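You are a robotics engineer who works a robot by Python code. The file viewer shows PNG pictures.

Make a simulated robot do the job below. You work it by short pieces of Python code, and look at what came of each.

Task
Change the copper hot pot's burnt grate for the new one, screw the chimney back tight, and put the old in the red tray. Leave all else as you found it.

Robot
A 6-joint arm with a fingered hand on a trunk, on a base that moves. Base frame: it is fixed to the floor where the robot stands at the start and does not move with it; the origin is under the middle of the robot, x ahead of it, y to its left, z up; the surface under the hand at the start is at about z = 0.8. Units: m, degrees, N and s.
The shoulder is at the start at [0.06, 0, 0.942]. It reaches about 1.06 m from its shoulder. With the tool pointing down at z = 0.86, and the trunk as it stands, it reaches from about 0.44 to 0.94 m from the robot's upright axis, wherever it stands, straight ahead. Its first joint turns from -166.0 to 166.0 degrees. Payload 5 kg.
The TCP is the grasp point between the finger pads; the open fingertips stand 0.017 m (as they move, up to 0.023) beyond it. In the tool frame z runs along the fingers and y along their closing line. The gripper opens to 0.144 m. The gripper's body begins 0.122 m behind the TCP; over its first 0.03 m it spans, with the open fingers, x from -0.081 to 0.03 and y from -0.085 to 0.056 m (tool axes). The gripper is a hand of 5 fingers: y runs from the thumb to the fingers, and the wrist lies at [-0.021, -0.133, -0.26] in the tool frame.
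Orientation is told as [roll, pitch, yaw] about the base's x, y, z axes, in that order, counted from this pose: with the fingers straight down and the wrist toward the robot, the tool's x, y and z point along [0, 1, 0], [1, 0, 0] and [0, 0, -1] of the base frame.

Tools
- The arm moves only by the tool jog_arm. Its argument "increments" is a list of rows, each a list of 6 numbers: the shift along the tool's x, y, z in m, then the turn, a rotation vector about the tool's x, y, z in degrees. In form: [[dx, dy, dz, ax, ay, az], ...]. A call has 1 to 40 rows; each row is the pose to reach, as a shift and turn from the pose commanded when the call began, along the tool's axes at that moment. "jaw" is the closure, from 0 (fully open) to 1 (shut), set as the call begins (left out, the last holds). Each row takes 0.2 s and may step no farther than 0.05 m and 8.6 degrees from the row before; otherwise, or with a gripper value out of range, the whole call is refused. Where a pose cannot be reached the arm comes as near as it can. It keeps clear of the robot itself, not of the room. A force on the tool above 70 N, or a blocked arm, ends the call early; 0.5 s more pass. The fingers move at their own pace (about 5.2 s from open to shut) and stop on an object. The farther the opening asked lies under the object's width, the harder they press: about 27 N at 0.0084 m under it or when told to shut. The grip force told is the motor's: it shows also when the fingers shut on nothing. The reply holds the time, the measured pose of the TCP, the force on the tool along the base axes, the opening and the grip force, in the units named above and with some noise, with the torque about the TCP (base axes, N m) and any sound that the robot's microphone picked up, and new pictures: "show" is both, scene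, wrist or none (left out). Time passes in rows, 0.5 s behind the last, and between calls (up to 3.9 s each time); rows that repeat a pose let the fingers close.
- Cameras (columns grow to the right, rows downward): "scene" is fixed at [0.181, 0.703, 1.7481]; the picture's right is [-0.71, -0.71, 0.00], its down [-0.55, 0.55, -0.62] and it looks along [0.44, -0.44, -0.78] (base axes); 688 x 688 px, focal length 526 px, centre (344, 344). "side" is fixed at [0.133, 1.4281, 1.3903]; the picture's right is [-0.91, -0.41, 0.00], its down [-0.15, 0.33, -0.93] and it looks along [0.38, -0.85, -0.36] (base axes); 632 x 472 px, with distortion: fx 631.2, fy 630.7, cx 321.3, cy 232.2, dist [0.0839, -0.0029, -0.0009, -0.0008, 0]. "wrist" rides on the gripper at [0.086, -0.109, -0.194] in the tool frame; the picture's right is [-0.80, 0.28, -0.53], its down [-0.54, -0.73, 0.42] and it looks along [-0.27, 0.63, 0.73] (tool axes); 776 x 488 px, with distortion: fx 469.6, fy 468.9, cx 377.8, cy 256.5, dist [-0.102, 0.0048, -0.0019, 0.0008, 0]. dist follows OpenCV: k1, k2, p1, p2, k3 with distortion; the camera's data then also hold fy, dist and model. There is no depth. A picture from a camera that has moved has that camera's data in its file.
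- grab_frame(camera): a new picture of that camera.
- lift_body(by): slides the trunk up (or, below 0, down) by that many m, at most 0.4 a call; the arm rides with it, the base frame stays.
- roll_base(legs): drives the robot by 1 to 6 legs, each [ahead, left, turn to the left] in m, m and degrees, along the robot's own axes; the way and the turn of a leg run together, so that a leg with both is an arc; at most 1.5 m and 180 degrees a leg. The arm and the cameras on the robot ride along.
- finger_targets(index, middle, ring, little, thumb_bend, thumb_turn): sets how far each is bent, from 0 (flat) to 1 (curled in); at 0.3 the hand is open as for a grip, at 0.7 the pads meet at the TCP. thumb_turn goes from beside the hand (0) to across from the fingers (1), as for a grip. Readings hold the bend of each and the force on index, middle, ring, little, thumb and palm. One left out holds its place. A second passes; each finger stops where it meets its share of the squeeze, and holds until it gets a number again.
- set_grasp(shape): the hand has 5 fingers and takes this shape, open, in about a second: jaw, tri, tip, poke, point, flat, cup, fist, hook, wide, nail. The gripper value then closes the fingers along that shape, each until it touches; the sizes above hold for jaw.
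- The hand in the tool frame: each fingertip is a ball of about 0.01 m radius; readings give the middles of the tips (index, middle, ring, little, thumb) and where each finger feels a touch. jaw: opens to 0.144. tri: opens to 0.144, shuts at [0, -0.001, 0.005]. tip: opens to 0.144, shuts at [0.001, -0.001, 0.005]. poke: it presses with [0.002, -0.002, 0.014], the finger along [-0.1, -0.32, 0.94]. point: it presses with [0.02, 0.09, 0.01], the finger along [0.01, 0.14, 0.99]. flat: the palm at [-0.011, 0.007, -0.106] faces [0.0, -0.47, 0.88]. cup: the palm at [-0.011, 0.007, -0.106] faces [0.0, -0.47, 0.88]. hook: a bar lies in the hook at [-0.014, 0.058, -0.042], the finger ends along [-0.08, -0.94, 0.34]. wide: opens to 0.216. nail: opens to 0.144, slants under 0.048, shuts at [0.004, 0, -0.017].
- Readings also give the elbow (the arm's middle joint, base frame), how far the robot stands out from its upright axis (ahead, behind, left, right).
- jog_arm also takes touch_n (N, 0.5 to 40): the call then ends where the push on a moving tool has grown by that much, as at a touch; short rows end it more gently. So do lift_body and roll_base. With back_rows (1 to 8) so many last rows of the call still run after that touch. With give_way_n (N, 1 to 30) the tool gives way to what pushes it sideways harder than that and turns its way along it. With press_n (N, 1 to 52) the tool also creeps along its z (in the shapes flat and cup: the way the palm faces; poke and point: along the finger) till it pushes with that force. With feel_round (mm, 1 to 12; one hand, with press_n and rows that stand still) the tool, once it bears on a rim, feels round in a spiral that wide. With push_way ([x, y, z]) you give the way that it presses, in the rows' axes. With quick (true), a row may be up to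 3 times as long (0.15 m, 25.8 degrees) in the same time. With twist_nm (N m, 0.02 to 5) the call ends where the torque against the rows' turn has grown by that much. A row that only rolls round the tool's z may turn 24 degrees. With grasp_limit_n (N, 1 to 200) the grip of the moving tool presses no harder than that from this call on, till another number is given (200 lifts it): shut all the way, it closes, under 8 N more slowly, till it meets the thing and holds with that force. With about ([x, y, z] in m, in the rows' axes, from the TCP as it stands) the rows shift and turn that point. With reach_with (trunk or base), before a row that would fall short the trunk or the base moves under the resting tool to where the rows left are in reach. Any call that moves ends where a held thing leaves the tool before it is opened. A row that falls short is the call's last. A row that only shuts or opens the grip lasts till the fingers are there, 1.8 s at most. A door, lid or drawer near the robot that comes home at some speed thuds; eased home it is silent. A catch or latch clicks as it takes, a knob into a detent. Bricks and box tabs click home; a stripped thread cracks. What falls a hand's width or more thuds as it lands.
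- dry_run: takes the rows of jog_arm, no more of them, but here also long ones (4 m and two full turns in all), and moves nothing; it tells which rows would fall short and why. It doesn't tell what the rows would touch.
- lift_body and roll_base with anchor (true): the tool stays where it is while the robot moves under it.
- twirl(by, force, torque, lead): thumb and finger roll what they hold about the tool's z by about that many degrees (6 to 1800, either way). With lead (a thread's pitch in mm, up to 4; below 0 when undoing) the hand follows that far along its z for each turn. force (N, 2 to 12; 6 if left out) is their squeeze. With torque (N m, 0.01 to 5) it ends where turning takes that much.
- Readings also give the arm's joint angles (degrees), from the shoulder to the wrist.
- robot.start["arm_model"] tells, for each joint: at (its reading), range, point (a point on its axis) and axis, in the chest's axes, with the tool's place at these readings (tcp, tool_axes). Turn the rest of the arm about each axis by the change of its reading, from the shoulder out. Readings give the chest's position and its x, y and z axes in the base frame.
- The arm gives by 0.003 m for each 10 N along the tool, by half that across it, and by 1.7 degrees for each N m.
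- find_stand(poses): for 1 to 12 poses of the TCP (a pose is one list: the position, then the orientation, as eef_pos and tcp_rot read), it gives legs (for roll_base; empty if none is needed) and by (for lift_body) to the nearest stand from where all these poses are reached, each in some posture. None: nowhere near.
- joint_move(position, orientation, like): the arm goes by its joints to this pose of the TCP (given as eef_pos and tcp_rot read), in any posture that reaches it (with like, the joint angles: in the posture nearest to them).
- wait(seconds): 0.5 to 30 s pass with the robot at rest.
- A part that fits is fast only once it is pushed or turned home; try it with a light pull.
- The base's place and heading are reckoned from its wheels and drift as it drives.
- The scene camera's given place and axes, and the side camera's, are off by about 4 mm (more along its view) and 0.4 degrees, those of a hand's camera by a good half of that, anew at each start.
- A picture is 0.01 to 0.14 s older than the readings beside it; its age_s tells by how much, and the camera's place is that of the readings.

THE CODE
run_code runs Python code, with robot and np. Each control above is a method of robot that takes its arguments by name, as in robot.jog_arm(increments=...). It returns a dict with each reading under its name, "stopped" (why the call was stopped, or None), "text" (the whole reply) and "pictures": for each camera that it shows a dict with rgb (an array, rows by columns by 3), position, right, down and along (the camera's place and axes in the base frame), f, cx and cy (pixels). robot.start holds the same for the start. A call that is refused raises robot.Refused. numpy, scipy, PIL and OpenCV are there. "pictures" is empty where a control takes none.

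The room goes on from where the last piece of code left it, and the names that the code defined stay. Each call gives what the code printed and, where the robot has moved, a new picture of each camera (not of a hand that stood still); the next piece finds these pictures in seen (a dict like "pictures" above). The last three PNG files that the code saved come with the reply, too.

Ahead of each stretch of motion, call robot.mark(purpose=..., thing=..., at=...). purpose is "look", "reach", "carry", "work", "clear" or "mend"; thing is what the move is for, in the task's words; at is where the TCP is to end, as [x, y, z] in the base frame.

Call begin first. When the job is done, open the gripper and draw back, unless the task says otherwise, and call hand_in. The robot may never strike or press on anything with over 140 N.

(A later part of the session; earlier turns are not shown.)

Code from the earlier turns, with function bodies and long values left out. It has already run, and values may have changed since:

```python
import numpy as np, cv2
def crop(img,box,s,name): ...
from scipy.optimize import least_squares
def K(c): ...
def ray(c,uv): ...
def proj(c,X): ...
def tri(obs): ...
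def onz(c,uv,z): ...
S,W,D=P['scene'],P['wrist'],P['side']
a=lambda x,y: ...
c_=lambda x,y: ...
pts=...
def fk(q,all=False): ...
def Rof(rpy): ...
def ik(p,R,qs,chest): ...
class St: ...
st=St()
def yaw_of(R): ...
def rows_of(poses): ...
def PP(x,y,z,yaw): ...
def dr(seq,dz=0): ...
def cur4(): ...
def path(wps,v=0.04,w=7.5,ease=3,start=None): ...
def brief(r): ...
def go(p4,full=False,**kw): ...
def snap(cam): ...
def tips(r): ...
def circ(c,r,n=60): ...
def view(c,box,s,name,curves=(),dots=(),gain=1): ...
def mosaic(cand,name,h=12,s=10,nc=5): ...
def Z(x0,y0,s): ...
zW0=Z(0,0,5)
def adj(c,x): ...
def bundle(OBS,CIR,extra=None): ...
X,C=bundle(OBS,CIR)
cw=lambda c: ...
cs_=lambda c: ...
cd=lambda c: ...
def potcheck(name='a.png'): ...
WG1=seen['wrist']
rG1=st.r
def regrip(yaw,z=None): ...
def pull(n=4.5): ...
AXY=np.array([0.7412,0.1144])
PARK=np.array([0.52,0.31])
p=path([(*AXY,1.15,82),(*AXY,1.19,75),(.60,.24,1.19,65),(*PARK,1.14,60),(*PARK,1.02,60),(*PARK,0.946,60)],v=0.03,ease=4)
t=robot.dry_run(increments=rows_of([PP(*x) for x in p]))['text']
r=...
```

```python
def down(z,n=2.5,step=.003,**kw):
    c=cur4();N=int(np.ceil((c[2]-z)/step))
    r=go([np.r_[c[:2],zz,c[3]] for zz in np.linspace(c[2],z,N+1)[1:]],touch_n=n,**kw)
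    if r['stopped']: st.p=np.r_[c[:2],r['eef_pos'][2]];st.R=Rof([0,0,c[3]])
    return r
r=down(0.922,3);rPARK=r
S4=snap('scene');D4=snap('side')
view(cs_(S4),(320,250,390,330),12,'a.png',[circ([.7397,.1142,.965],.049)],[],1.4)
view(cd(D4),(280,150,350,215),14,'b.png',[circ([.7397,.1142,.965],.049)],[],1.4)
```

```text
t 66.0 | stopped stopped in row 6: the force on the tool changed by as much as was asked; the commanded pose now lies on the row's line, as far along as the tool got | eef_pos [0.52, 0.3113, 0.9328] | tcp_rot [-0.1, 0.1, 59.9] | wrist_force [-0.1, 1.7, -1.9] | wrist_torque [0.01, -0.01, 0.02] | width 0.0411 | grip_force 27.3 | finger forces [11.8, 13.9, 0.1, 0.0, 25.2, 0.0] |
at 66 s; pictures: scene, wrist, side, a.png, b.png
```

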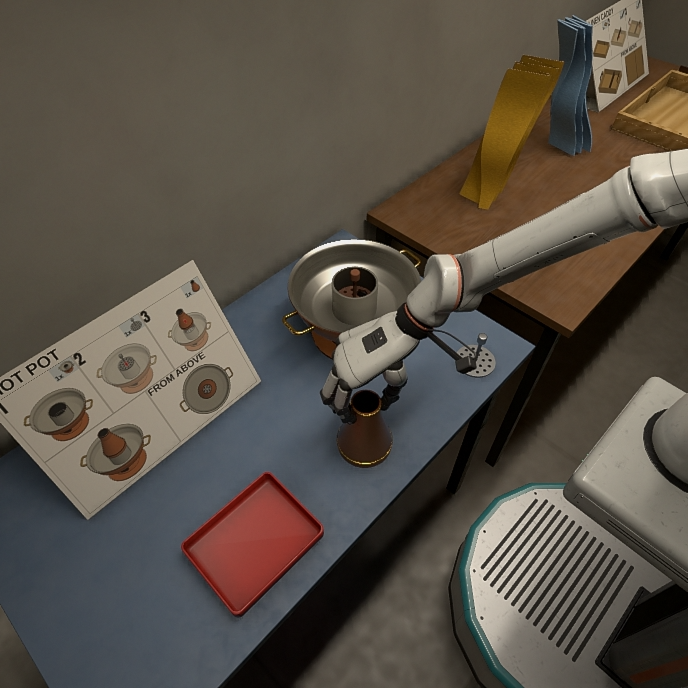

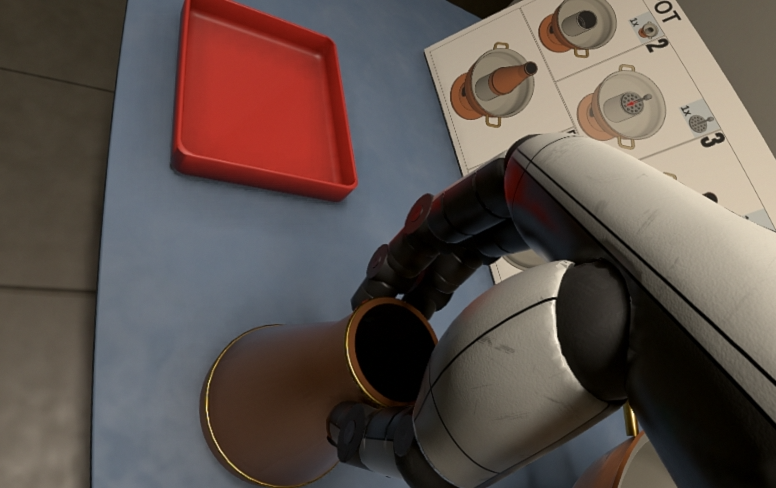

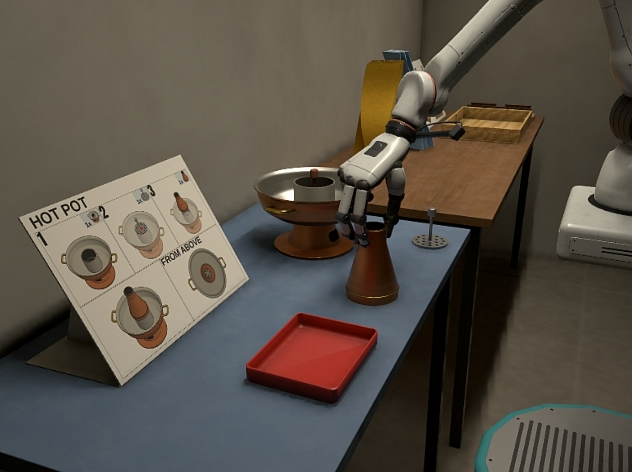

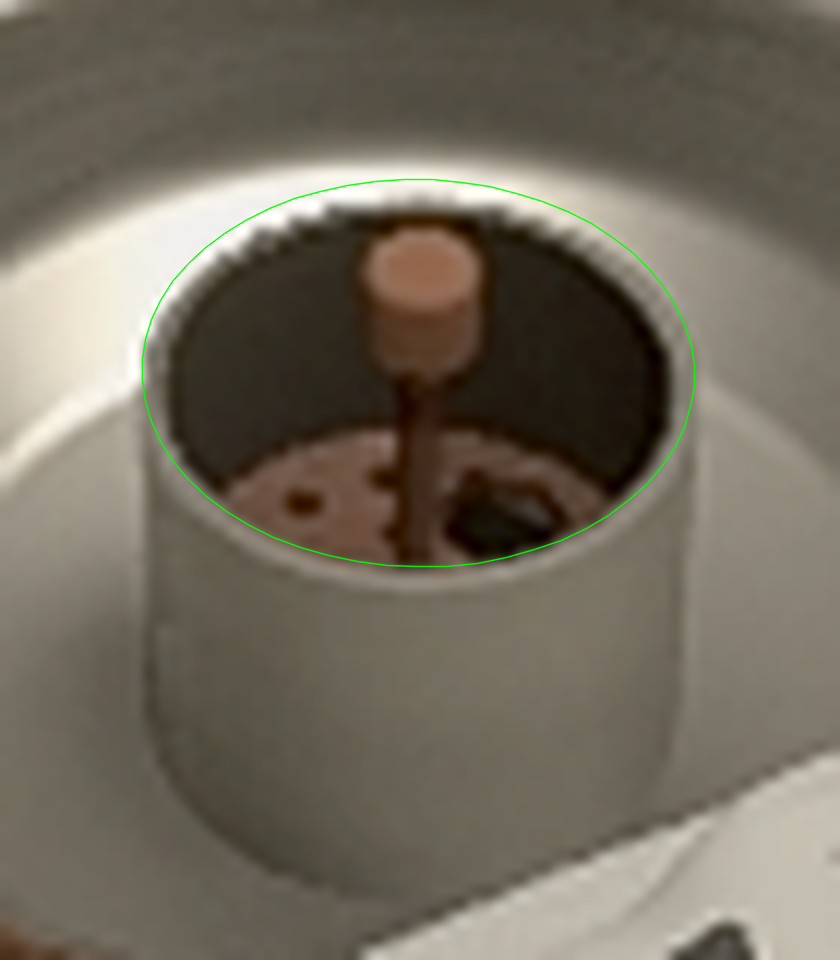

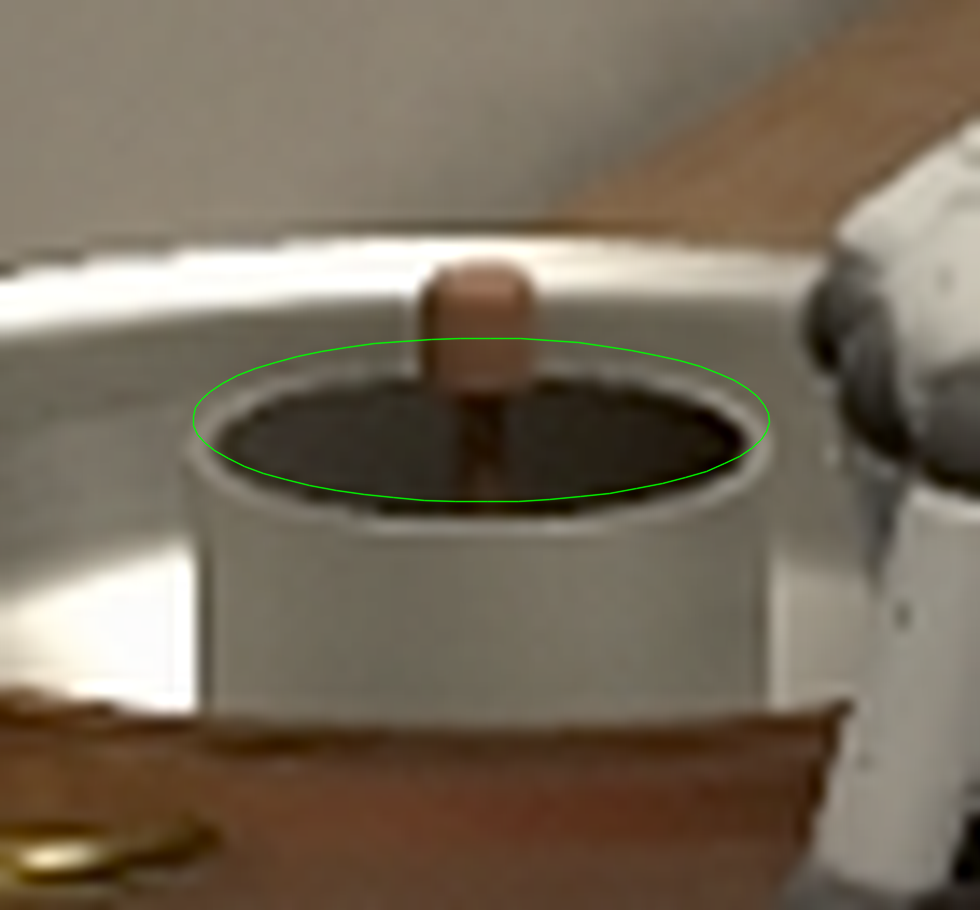

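```python
KO,e=tri([(cs_(S4),Z(320,250,12)([(423,268)])[0]),(cd(D4),Z(280,150,14)([(479,276)])[0])]);print(KO,e)
robot.mark(purpose='clear',thing='chimney',at=[0.52,0.31,1.02])
c=cur4()
r=go([c+[0,0,-.001,0]],jaw=0.45)
WPARK=snap('wrist');rPARK2=r
robot.mark(purpose='reach',thing='burnt grate',at=[0.74,0.114,0.982])
p=path([(*PARK,1.0,60),(*PARK,1.06,60),(KO[0],KO[1],1.07,50),(KO[0],KO[1],1.02,50)],v=0.035,ease=3)
r=go(p)
W5=snap('wrist');r5=r
view(cw(W5),(200,250,480,488),4,'a.png',[circ([.7405,.1142,.9603],.0492),circ(KO,.01)],[tips(r5)],1.4)
```

```text
[0.7395 0.1142 0.9895] [array([-0.2, -0.2]), array([0.2, 0.1])]
t 66.6 | stopped None | eef_pos [0.5204, 0.3094, 0.9319] | tcp_rot [-0.1, 0.0, 60.1] | wrist_force [-0.8, -0.1, 1.5] | wrist_torque [-0.01, -0.02, -0.02] | width 0.0452 | grip_force 0.1 | finger forces [0.8, 0.8, 0.0, 0.1, 1.1, 0.1] | 
t 70.5 | stopped None | eef_pos [0.7395, 0.1143, 1.0201] | tcp_rot [0.0, 0.2, 49.8] | wrist_force [0.4, -0.8, -1.2] | wrist_torque [0.01, 0.0, 0.01] | width 0.0795 | grip_force 0.0 | finger forces [0.1, 0.0, 0.0, 0.0, 0.0, 0.0] |
at 70 s; pictures: scene, wrist, side, a.png
```

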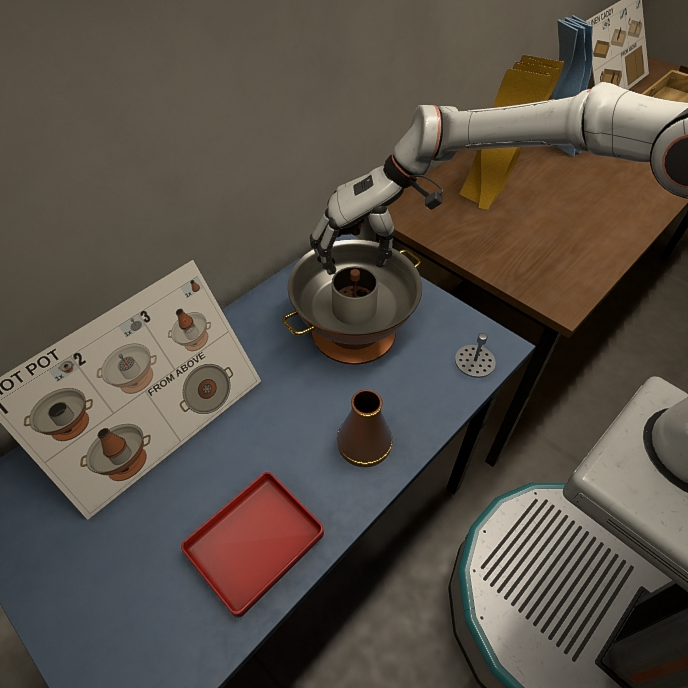

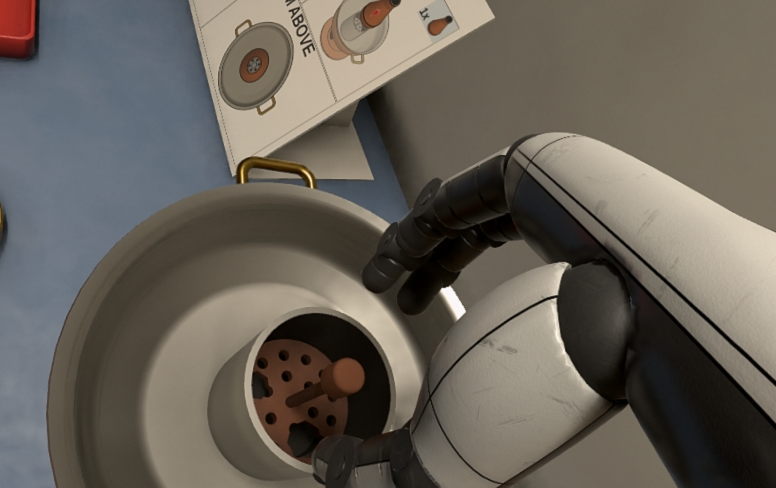

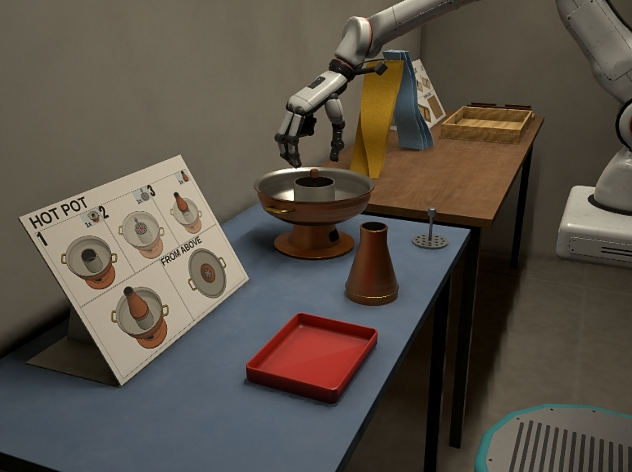

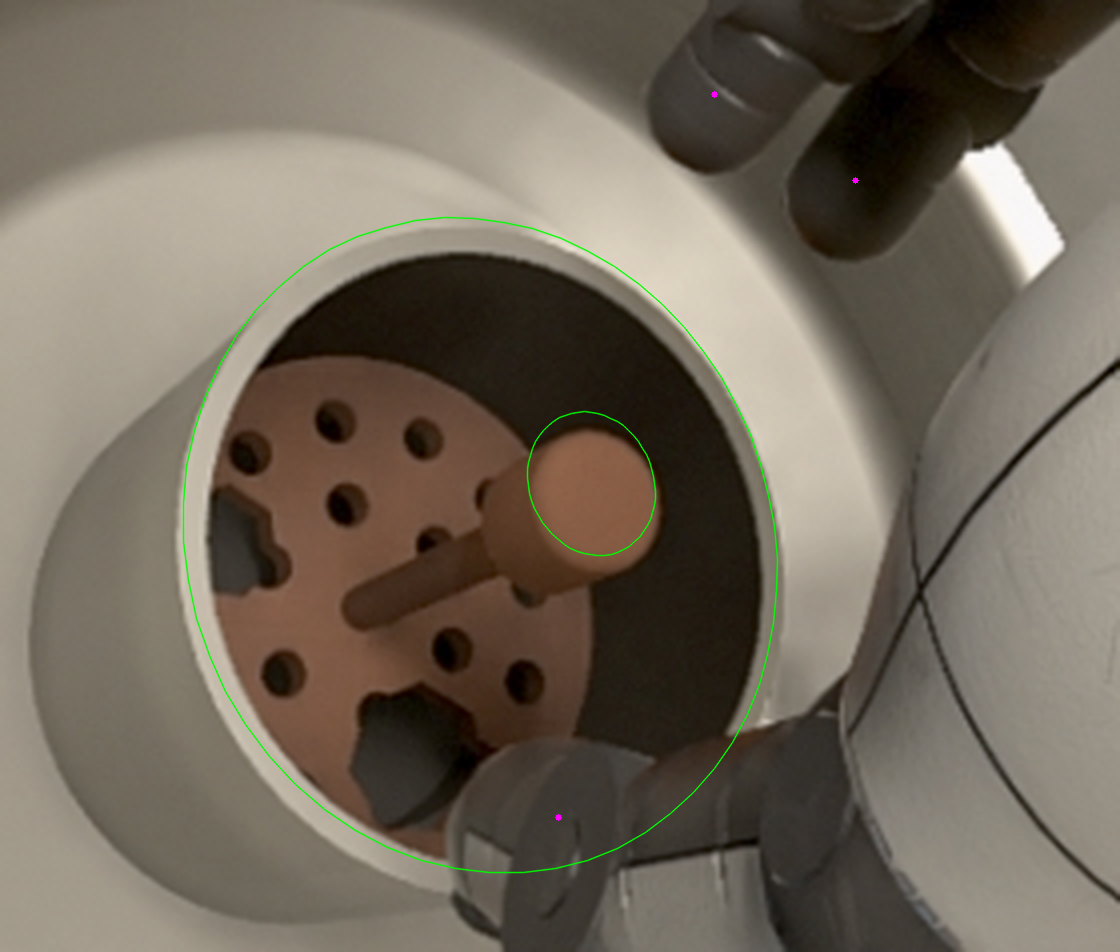

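```python
from scipy.ndimage import map_coordinates, gaussian_filter
def fitcirc(c,uv,z=None,r=None,x0=None):
    """horizontal circle through picture points, with its height or its radius given"""
    def f(x):
        zz=z if z is not None else x[2];rr=r if z is None else x[2]
        Q=np.array([onz(c,u,zz) for u in uv]);return np.linalg.norm(Q[:,:2]-x[:2],axis=1)-rr
    s=least_squares(f,x0,loss='soft_l1',f_scale=.0003);return s.x,float(np.std(s.fun))
z5=Z(200,250,4)
inner=z5([(465,253),(560,272),(660,345),(730,455),(760,580),(752,670),(208,540),(225,425),(280,335),(370,270),(230,665),(300,770),(380,830)])
outer=z5([(470,223),(600,260),(700,360),(775,560),(178,540),(205,400),(270,300),(200,670),(280,800),(400,880)])
for nm,L in (('inner',inner),('outer',outer)): print(nm,fitcirc(cw(W5),L,z=.9603,x0=[.74,.114,.045]))
print('knob',onz(cw(W5),z5([(596,501)])[0],.9895),'stem foot',onz(cw(W5),z5([(362,607)])[0],.9895-.0837))
print(tri([(cw(W5),z5([(596,501)])[0]),(cs_(S4),Z(320,250,12)([(423,268)])[0]),(cd(D4),Z(280,150,14)([(479,276)])[0])]))
g=zW0([(55,865),(90,765),(180,695),(280,675),(420,700),(530,775),(597,900),(570,1000),(480,1070),(360,1093),(230,1068),(110,985)])
print('new grate',fitcirc(C['W0'],g,z=.8045,x0=[.48,-.015,.045]))
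def tool(r,X): return (np.array(X)-r['eef_pos'])@Rof(r['tcp_rot'])
def world(r,X): return np.array(r['eef_pos'])+np.array(X)@Rof(r['tcp_rot']).T
view(cw(WG1),(180,270,460,488),4,'a.png',[world(rG1,circ([0,0,-.0175],.0281)),world(rG1,circ([0,0,.114],.0548))],[tips(rG1)],1.4)
```

```text
inner (array([0.7398, 0.1118, 0.0456]), 0.0003746746439777924)
outer (array([0.7394, 0.1121, 0.0498]), 0.0006060627766542206)
knob [0.7393 0.1116 0.9895] stem foot [0.7397 0.1118 0.9058]
(array([0.7404, 0.1123, 0.9883]), [array([ 0.4, -1.1]), array([ 0.1, -0.4]), array([0.2, 0.4])])
new grate (array([ 0.4831, -0.0148,  0.0452]), 0.0009873821122285238)
at 70 s; pictures: a.png
```

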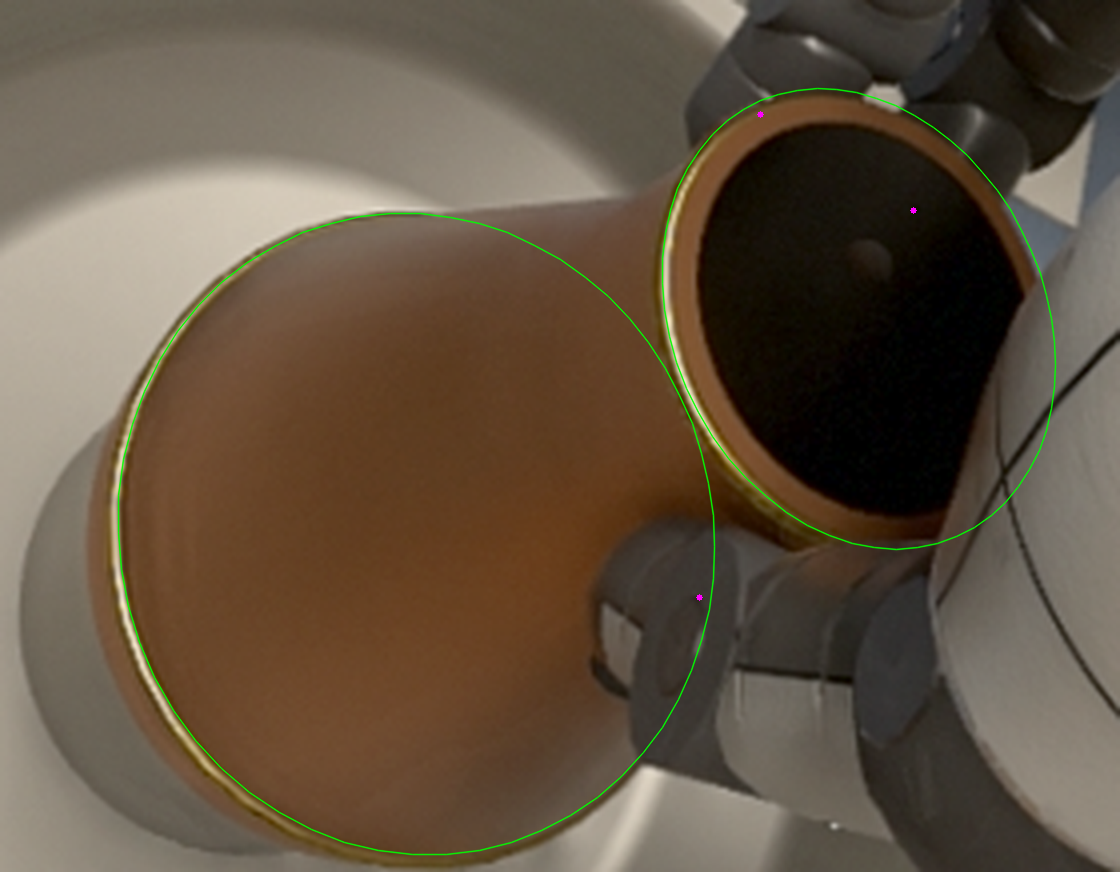

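```python
robot.mark(purpose='reach',thing='burnt grate',at=[0.739,0.111,0.983])
T=np.array([.7388,.1112,.983])+(st.p-r5['eef_pos'])
r=go(path([(T[0],T[1],1.0,50),(*T,50)],v=0.012,ease=2),jaw=0.72)
W6=snap('wrist');r6=r
r=go([cur4()]*2,jaw=1.0,grasp_limit_n=12,full=True)
W7=snap('wrist');r7=r
view(cw(W6),(220,230,480,470),4,'a.png',[],[tips(r6)],1.4)
view(cw(W7),(220,230,480,470),4,'b.png',[],[tips(r7)],1.4)
```

```text
t 71.9 | stopped None | eef_pos [0.7381, 0.1104, 0.9831] | tcp_rot [0.0, 0.3, 49.9] | wrist_force [0.2, -0.6, 0.1] | wrist_torque [0.02, 0.0, -0.01] | width 0.0393 | grip_force 0.0 | finger forces [0.1, 0.0, 0.1, 0.0, 0.0, 0.1] | 
t: 74.0
eef_pos: [0.7383, 0.1109, 0.9831]
tcp_rot: [0.0, 0.0, 49.9]
wrist_force: [-0.4, 2.2, 0.1]
mean force: [0.58, 0.46, 0.17]
wrist_torque: [0.02, -0.01, -0.03]
width: 0.0099
grip_force: 8.5
shape: tri
bend: [0.67, 0.67, 0.99, 1.0, 0.67, 1.0]
finger forces: [6.0, 4.2, 0.0, 0.1, 6.9, 0.1]
fingertips: [[0.0132, 0.0143, 0.0063], [-0.0118, 0.0151, 0.0054], [-0.0354, -0.0097, -0.0871], [-0.0523, -0.0096, -0.0959], [0.0003, -0.0168, 0.0037]]
touch: [[0.0083, 0.0089, 0.0061], [-0.0056, 0.0105, 0.0059], -, -, [0.0001, -0.0081, 0.0046]]
joint angles: [0.5, 34.1, 0.0, 85.3, 29.1, 50.5, -90.7]
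elbow: [0.2936, -0.0019, 1.4111]
joints allow a turn about the tool's z of: [30.0, -70.0]
trunk travel left (down, up): [-0.551, 0.039]
robot x, y, heading: [-0.002, 0.0035, 0.2]
stands out: [0.827, 0.319, 0.319, 0.319]
chest position: [0.0011, 0.0002, 1.1427]
chest axes: [[1.0, 0.0, -0.0016], [0.0, 1.0, -0.0006], [0.0016, 0.0006, 1.0]]
at 74 s; pictures: scene, wrist, side, a.png, b.png
```

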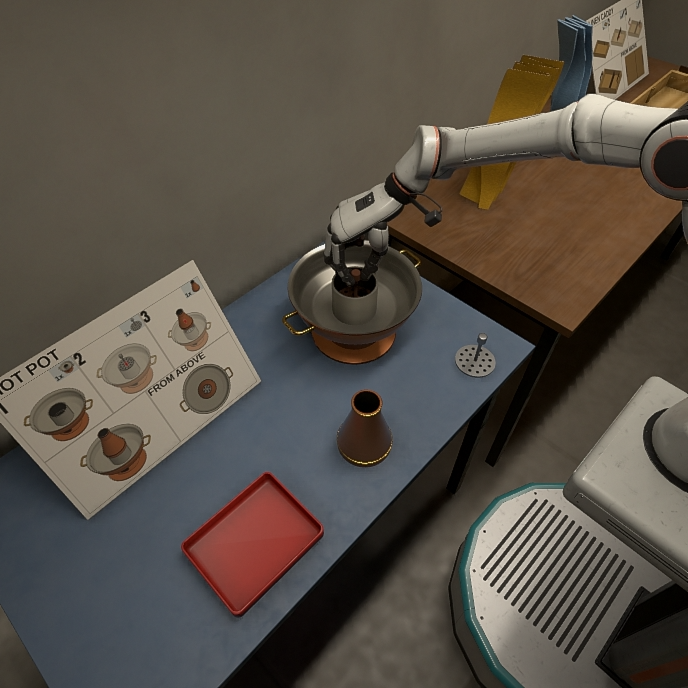

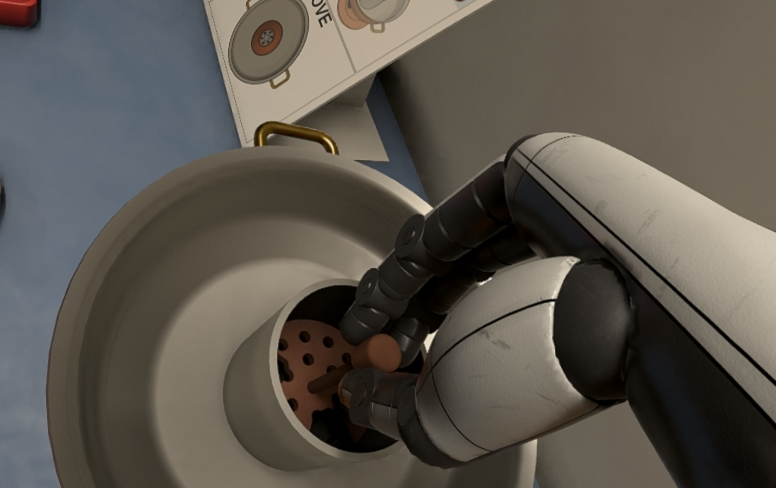

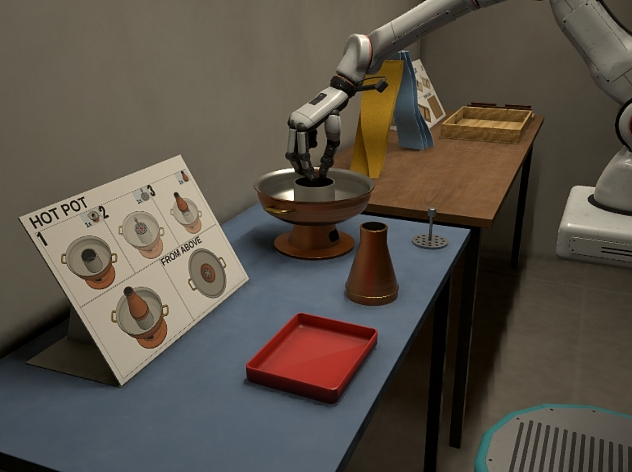

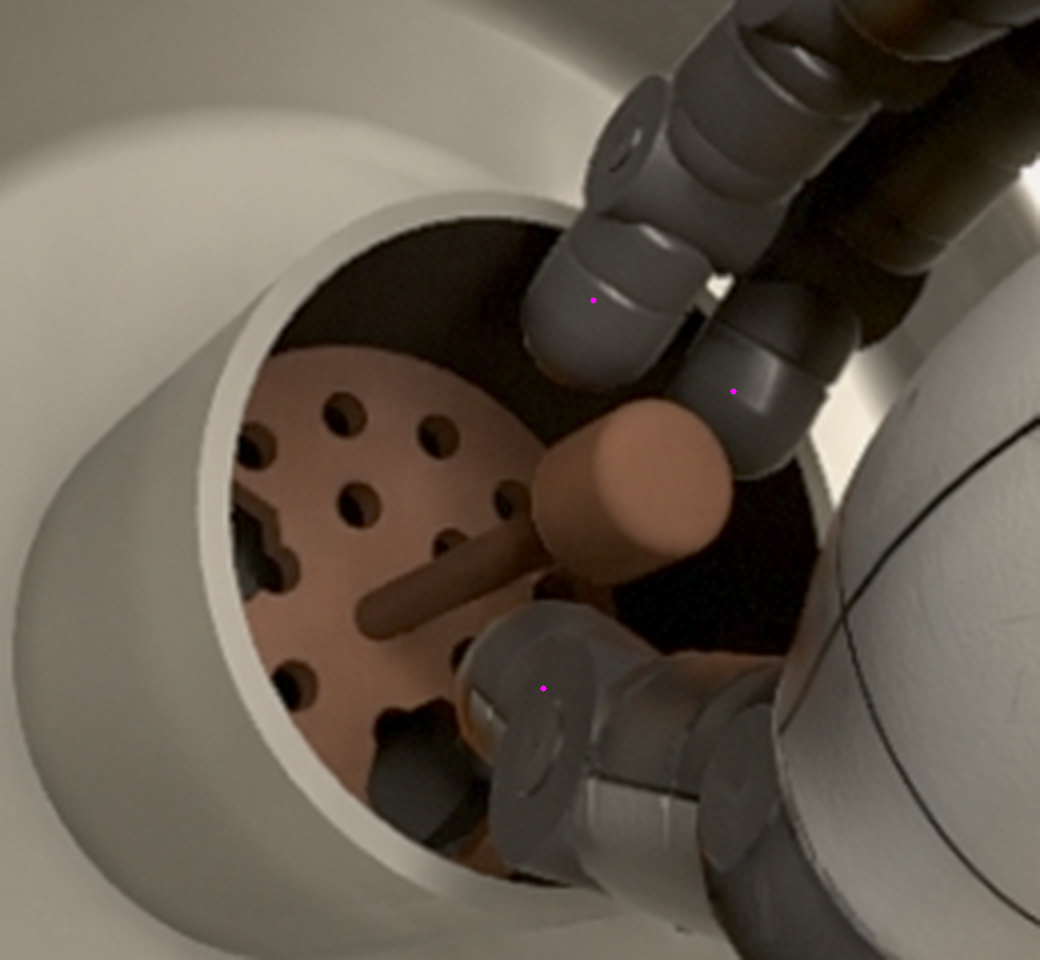

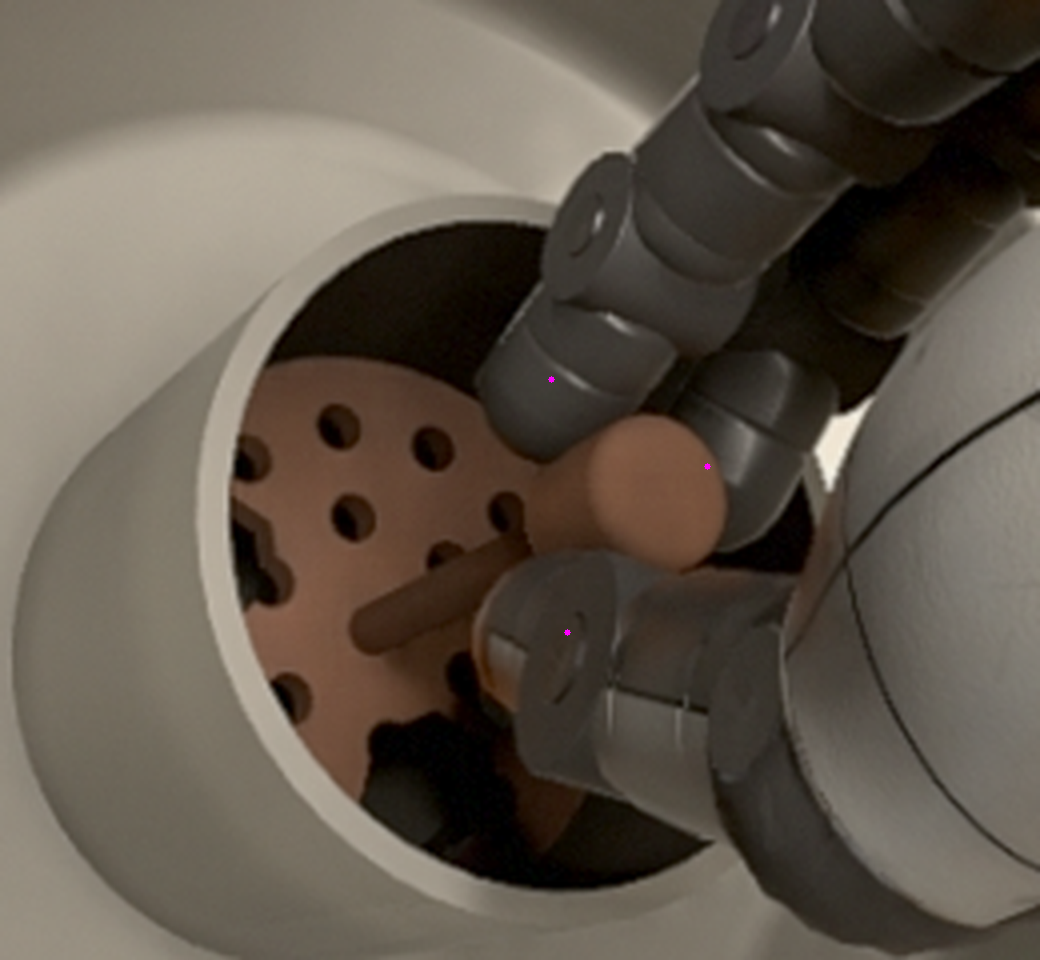

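```python
TR=np.array([tri([(cs_(S),pts[k][0]),(cd(D),pts[k][1])])[0] for k in ('tray1','tray2','tray3','tray4')]);print(TR,TR.mean(0))
TC=TR.mean(0)
robot.mark(purpose='carry',thing='burnt grate',at=[float(TC[0]),float(TC[1]),0.885])
c=cur4()+[.0005,.0006,0,0]
r=go([c+[0,0,.005*i,0] for i in range(1,15)],touch_n=8,full=True)
W8=snap('wrist');r8=r
view(cw(W8),(180,230,440,488),4,'a.png',[],[tips(r8)],1.4)
```

```text
[[0.5917 0.4953 0.8279]
 [0.4367 0.4967 0.8303]
 [0.4376 0.6859 0.8222]
 [0.5921 0.6914 0.8287]] [0.5145 0.5923 0.8273]
t: 77.1
eef_pos: [0.7409, 0.1125, 1.0557]
tcp_rot: [0.0, 0.2, 49.9]
wrist_force: [-0.4, -0.2, -2.6]
wrist_torque: [-0.04, 0.02, 0.01]
width: 0.0108
grip_force: 12.2
shape: tri
bend: [0.68, 0.68, 1.0, 1.0, 0.67, 1.0]
finger forces: [7.0, 6.6, 0.0, 0.0, 9.9, 0.0]
fingertips: [[0.012, 0.014, 0.0066], [-0.0118, 0.0151, 0.0054], [-0.0362, -0.0067, -0.0925], [-0.052, -0.0081, -0.0997], [0.0003, -0.0158, 0.0043]]
touch: [[0.0067, 0.0079, 0.0059], [-0.0071, 0.0091, 0.0052], -, -, [-0.0004, -0.008, 0.0036]]
joint angles: [0.3, 30.3, 0.0, 81.0, 21.8, 57.9, -85.5]
elbow: [0.2707, 0.0008, 1.4294]
joints allow a turn about the tool's z of: [30.0, -60.0]
trunk travel left (down, up): [-0.551, 0.039]
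robot x, y, heading: [-0.002, 0.0035, 0.2]
stands out: [0.829, 0.319, 0.319, 0.319]
chest position: [0.0011, 0.0001, 1.1427]
chest axes: [[1.0, 0.0, -0.0016], [0.0, 1.0, -0.0005], [0.0016, 0.0005, 1.0]]
at 77 s; pictures: scene, wrist, side, a.png
```

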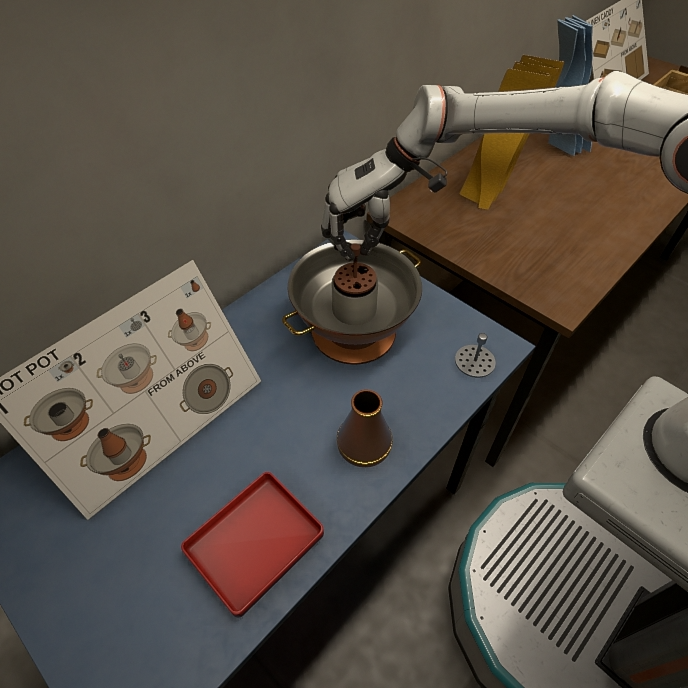

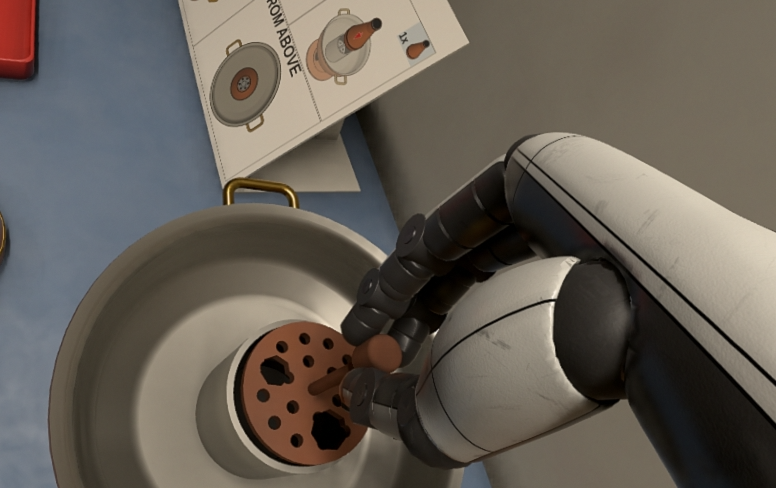

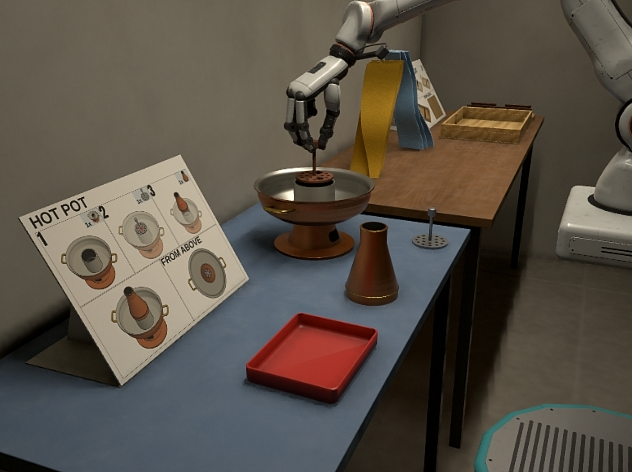

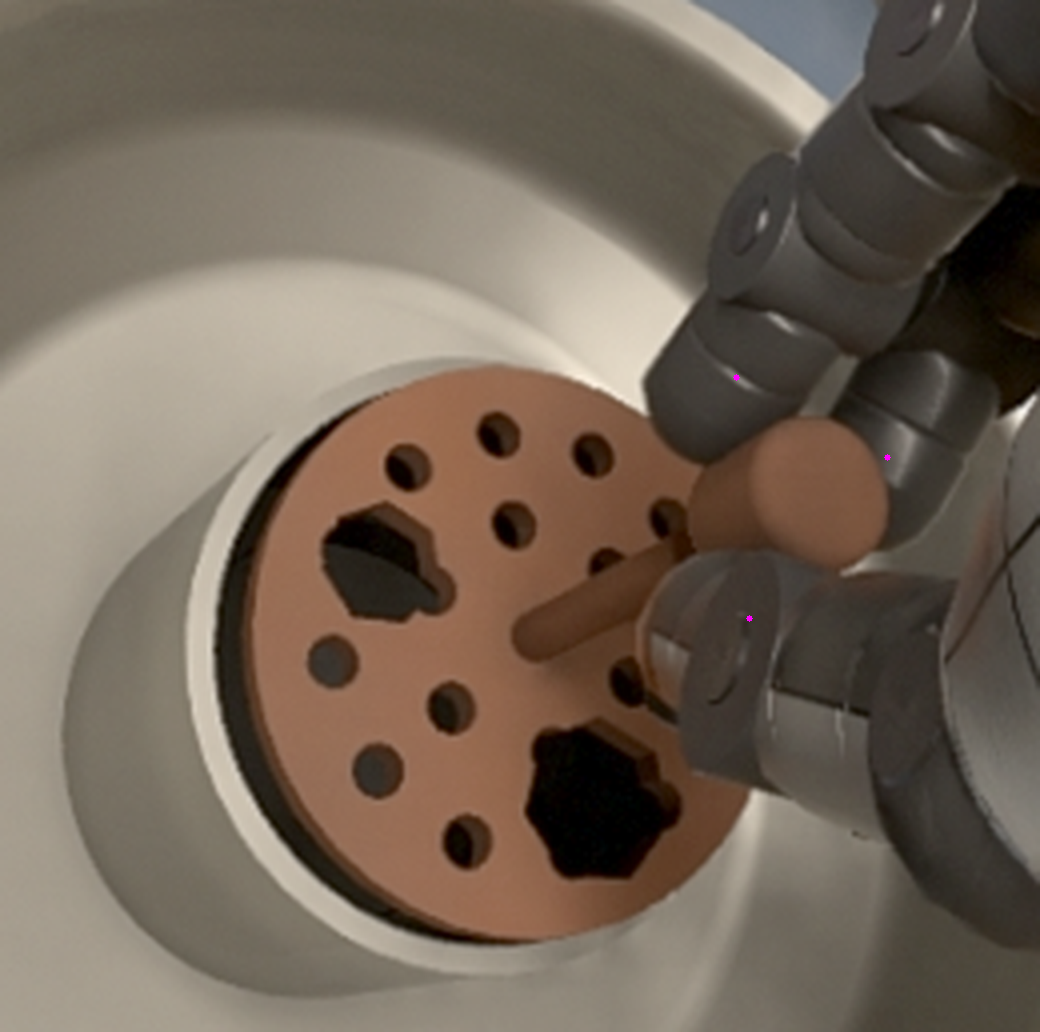

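```python
c=cur4();C8=c.copy()
p=path([(c[0],c[1],1.10,52),(.66,.36,1.10,62),(TC[0],TC[1],1.04,72),(TC[0],TC[1],.897,72)],v=0.035,ease=4)
t=robot.dry_run(increments=rows_of([PP(*x) for x in p]))['text'];print(len(p),t)
if t.startswith('every'):
    r=go(p)
    if not r['stopped']: r=down(0.876,2.5,step=.0025,full=True)
```

```text
22 every row is in reach
fingertips at the last pose, as now bent (base frame): [[0.507, 0.609, 0.891], [0.531, 0.603, 0.892], [0.547, 0.575, 0.99], [0.562, 0.569, 0.997], [0.51, 0.577, 0.893]]
t 82.1 | stopped None | eef_pos [0.5127, 0.593, 0.8973] | tcp_rot [-0.1, 0.2, 72.1] | wrist_force [0.8, 0.6, -2.5] | wrist_torque [-0.02, 0.06, -0.02] | width 0.0108 | grip_force 11.7 | finger forces [7.1, 6.6, 0.0, 0.0, 9.9, 0.0] | 
t: 83.8
eef_pos: [0.5131, 0.5938, 0.8873]
tcp_rot: [0.0, 0.2, 72.1]
wrist_force: [-0.4, -0.4, -1.4]
wrist_torque: [-0.01, 0.02, -0.02]
width: 0.0108
grip_force: 11.9
shape: tri
bend: [0.68, 0.68, 1.0, 1.0, 0.67, 1.0]
finger forces: [6.6, 5.6, 0.1, 0.0, 10.5, 0.0]
fingertips: [[0.012, 0.014, 0.0066], [-0.0127, 0.0144, 0.0048], [-0.0362, -0.0067, -0.0925], [-0.052, -0.0081, -0.0997], [-0.0001, -0.0171, 0.0035]]
touch: [[0.0071, 0.0087, 0.007], [-0.0072, 0.0096, 0.0052], -, -, [-0.0001, -0.0083, 0.0037]]
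joint angles: [-46.6, 44.9, 0.0, 82.0, 32.7, 27.7, -65.1]
elbow: [0.252, 0.2028, 1.3653]
joints allow a turn about the tool's z of: [10.0, -60.0]
trunk travel left (down, up): [-0.551, 0.039]
robot x, y, heading: [-0.002, 0.0035, 0.2]
stands out: [0.608, 0.319, 0.661, 0.319]
chest position: [0.0007, 0.002, 1.1427]
chest axes: [[1.0, 0.0, -0.0011], [0.0, 1.0, -0.0021], [0.0011, 0.0021, 1.0]]
stopped in row 6: the force on the tool changed by as much as was asked; the commanded pose now lies on the row's line, as far along as the tool got
at 84 s; pictures: scene, wrist, side
```

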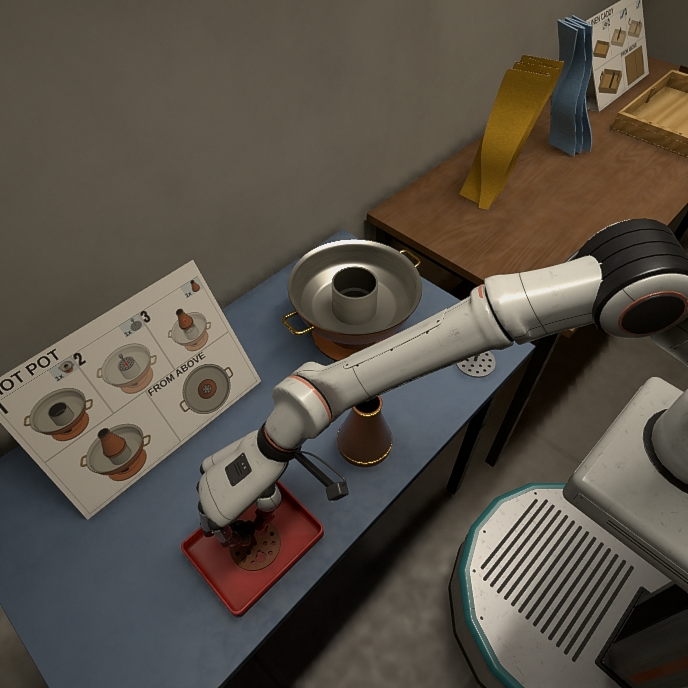

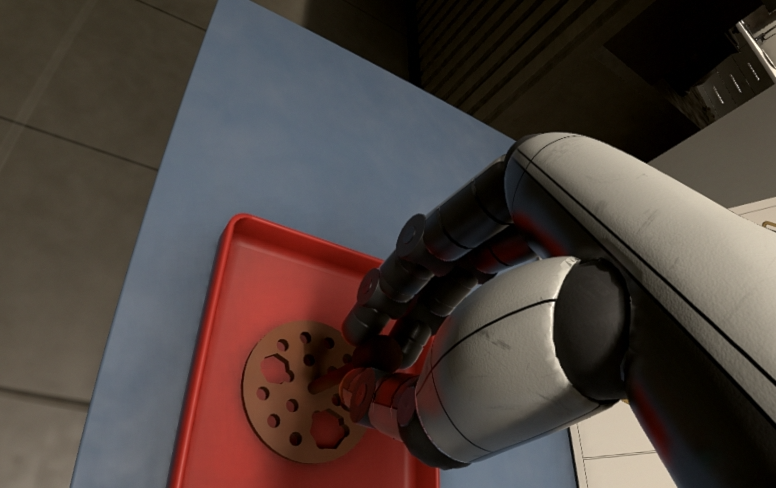

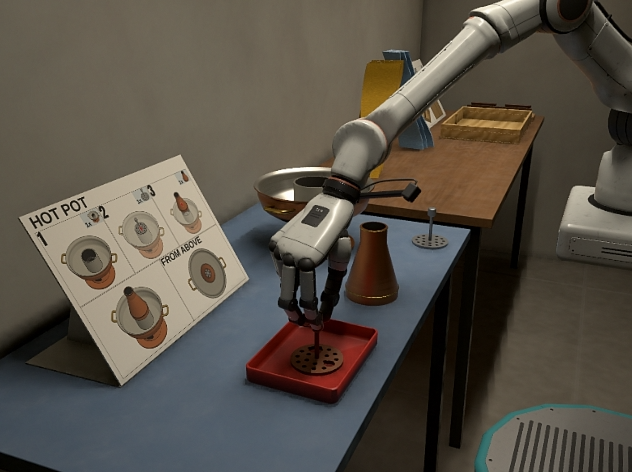

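```python
robot.mark(purpose='clear',thing='burnt grate',at=[float(TC[0]),float(TC[1]),0.98])
c=cur4()-[0,0,.001,0]
r=go([c,c],jaw=0.70)
KN=X[('p','knob')]
robot.mark(purpose='reach',thing='new grate',at=[0.482,-0.015,0.883])
p=path([(c[0],c[1],.97,72),(c[0],c[1]-.03,1.04,70),(.50,.10,1.04,55),(KN[0],KN[1],1.01,50),(KN[0],KN[1],.92,50)],v=0.04,ease=3)
t=robot.dry_run(increments=rows_of([PP(*x) for x in p]))['text'];print(len(p),t)
if t.startswith('every'):
    r=go(p,full=True)
    W9=snap('wrist');r9=r
    view(cw(W9),(180,230,440,488),4,'a.png',[circ(KN,.01),circ(X[('p','grate')],.044)],[tips(r9)],1.2)
```

```text
t 85.4 | stopped None | eef_pos [0.5142, 0.5939, 0.8877] | tcp_rot [-0.1, 0.2, 72.1] | wrist_force [-0.2, 0.6, -0.5] | wrist_torque [-0.04, 0.01, -0.02] | width 0.0426 | grip_force 0.1 | finger forces [0.0, 0.0, 0.1, 0.0, 0.0, 0.0] | 
22 every row is in reach
fingertips at the last pose, as now bent (base frame): [[0.493, 0.018, 0.915], [0.511, 0.001, 0.915], [0.503, -0.045, 1.003], [0.516, -0.056, 1.011], [0.461, -0.04, 0.917]]
t: 91.1
eef_pos: [0.482, -0.014, 0.9245]
tcp_rot: [-0.1, 0.1, 50.0]
wrist_force: [-0.2, 0.3, -0.5]
wrist_torque: [0.02, 0.04, 0.01]
width: 0.0428
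grip_force: 0.1
shape: tri
bend: [0.58, 0.58, 0.95, 0.96, 0.58, 1.0]
finger forces: [0.1, 0.0, 0.1, 0.0, 0.1, 0.0]
fingertips: [[0.0127, 0.0316, 0.0056], [-0.0118, 0.0308, 0.0058], [-0.0341, -0.0105, -0.0794], [-0.0506, -0.0113, -0.0877], [0.0005, -0.0333, 0.0048]]
joint angles: [20.3, 8.9, 0.0, 133.4, 47.7, 47.5, -131.1]
elbow: [0.148, -0.0317, 1.4865]
joints allow a turn about the tool's z of: [40.0, -70.0]
trunk travel left (down, up): [-0.551, 0.039]
robot x, y, heading: [-0.002, 0.0035, 0.2]
stands out: [0.571, 0.319, 0.319, 0.319]
chest position: [-0.0004, -0.0008, 1.1411]
chest axes: [[1.0, 0.0, -0.0006], [0.0, 1.0, -0.0002], [0.0006, 0.0002, 1.0]]
at 91 s; pictures: scene, wrist, side, a.png
```

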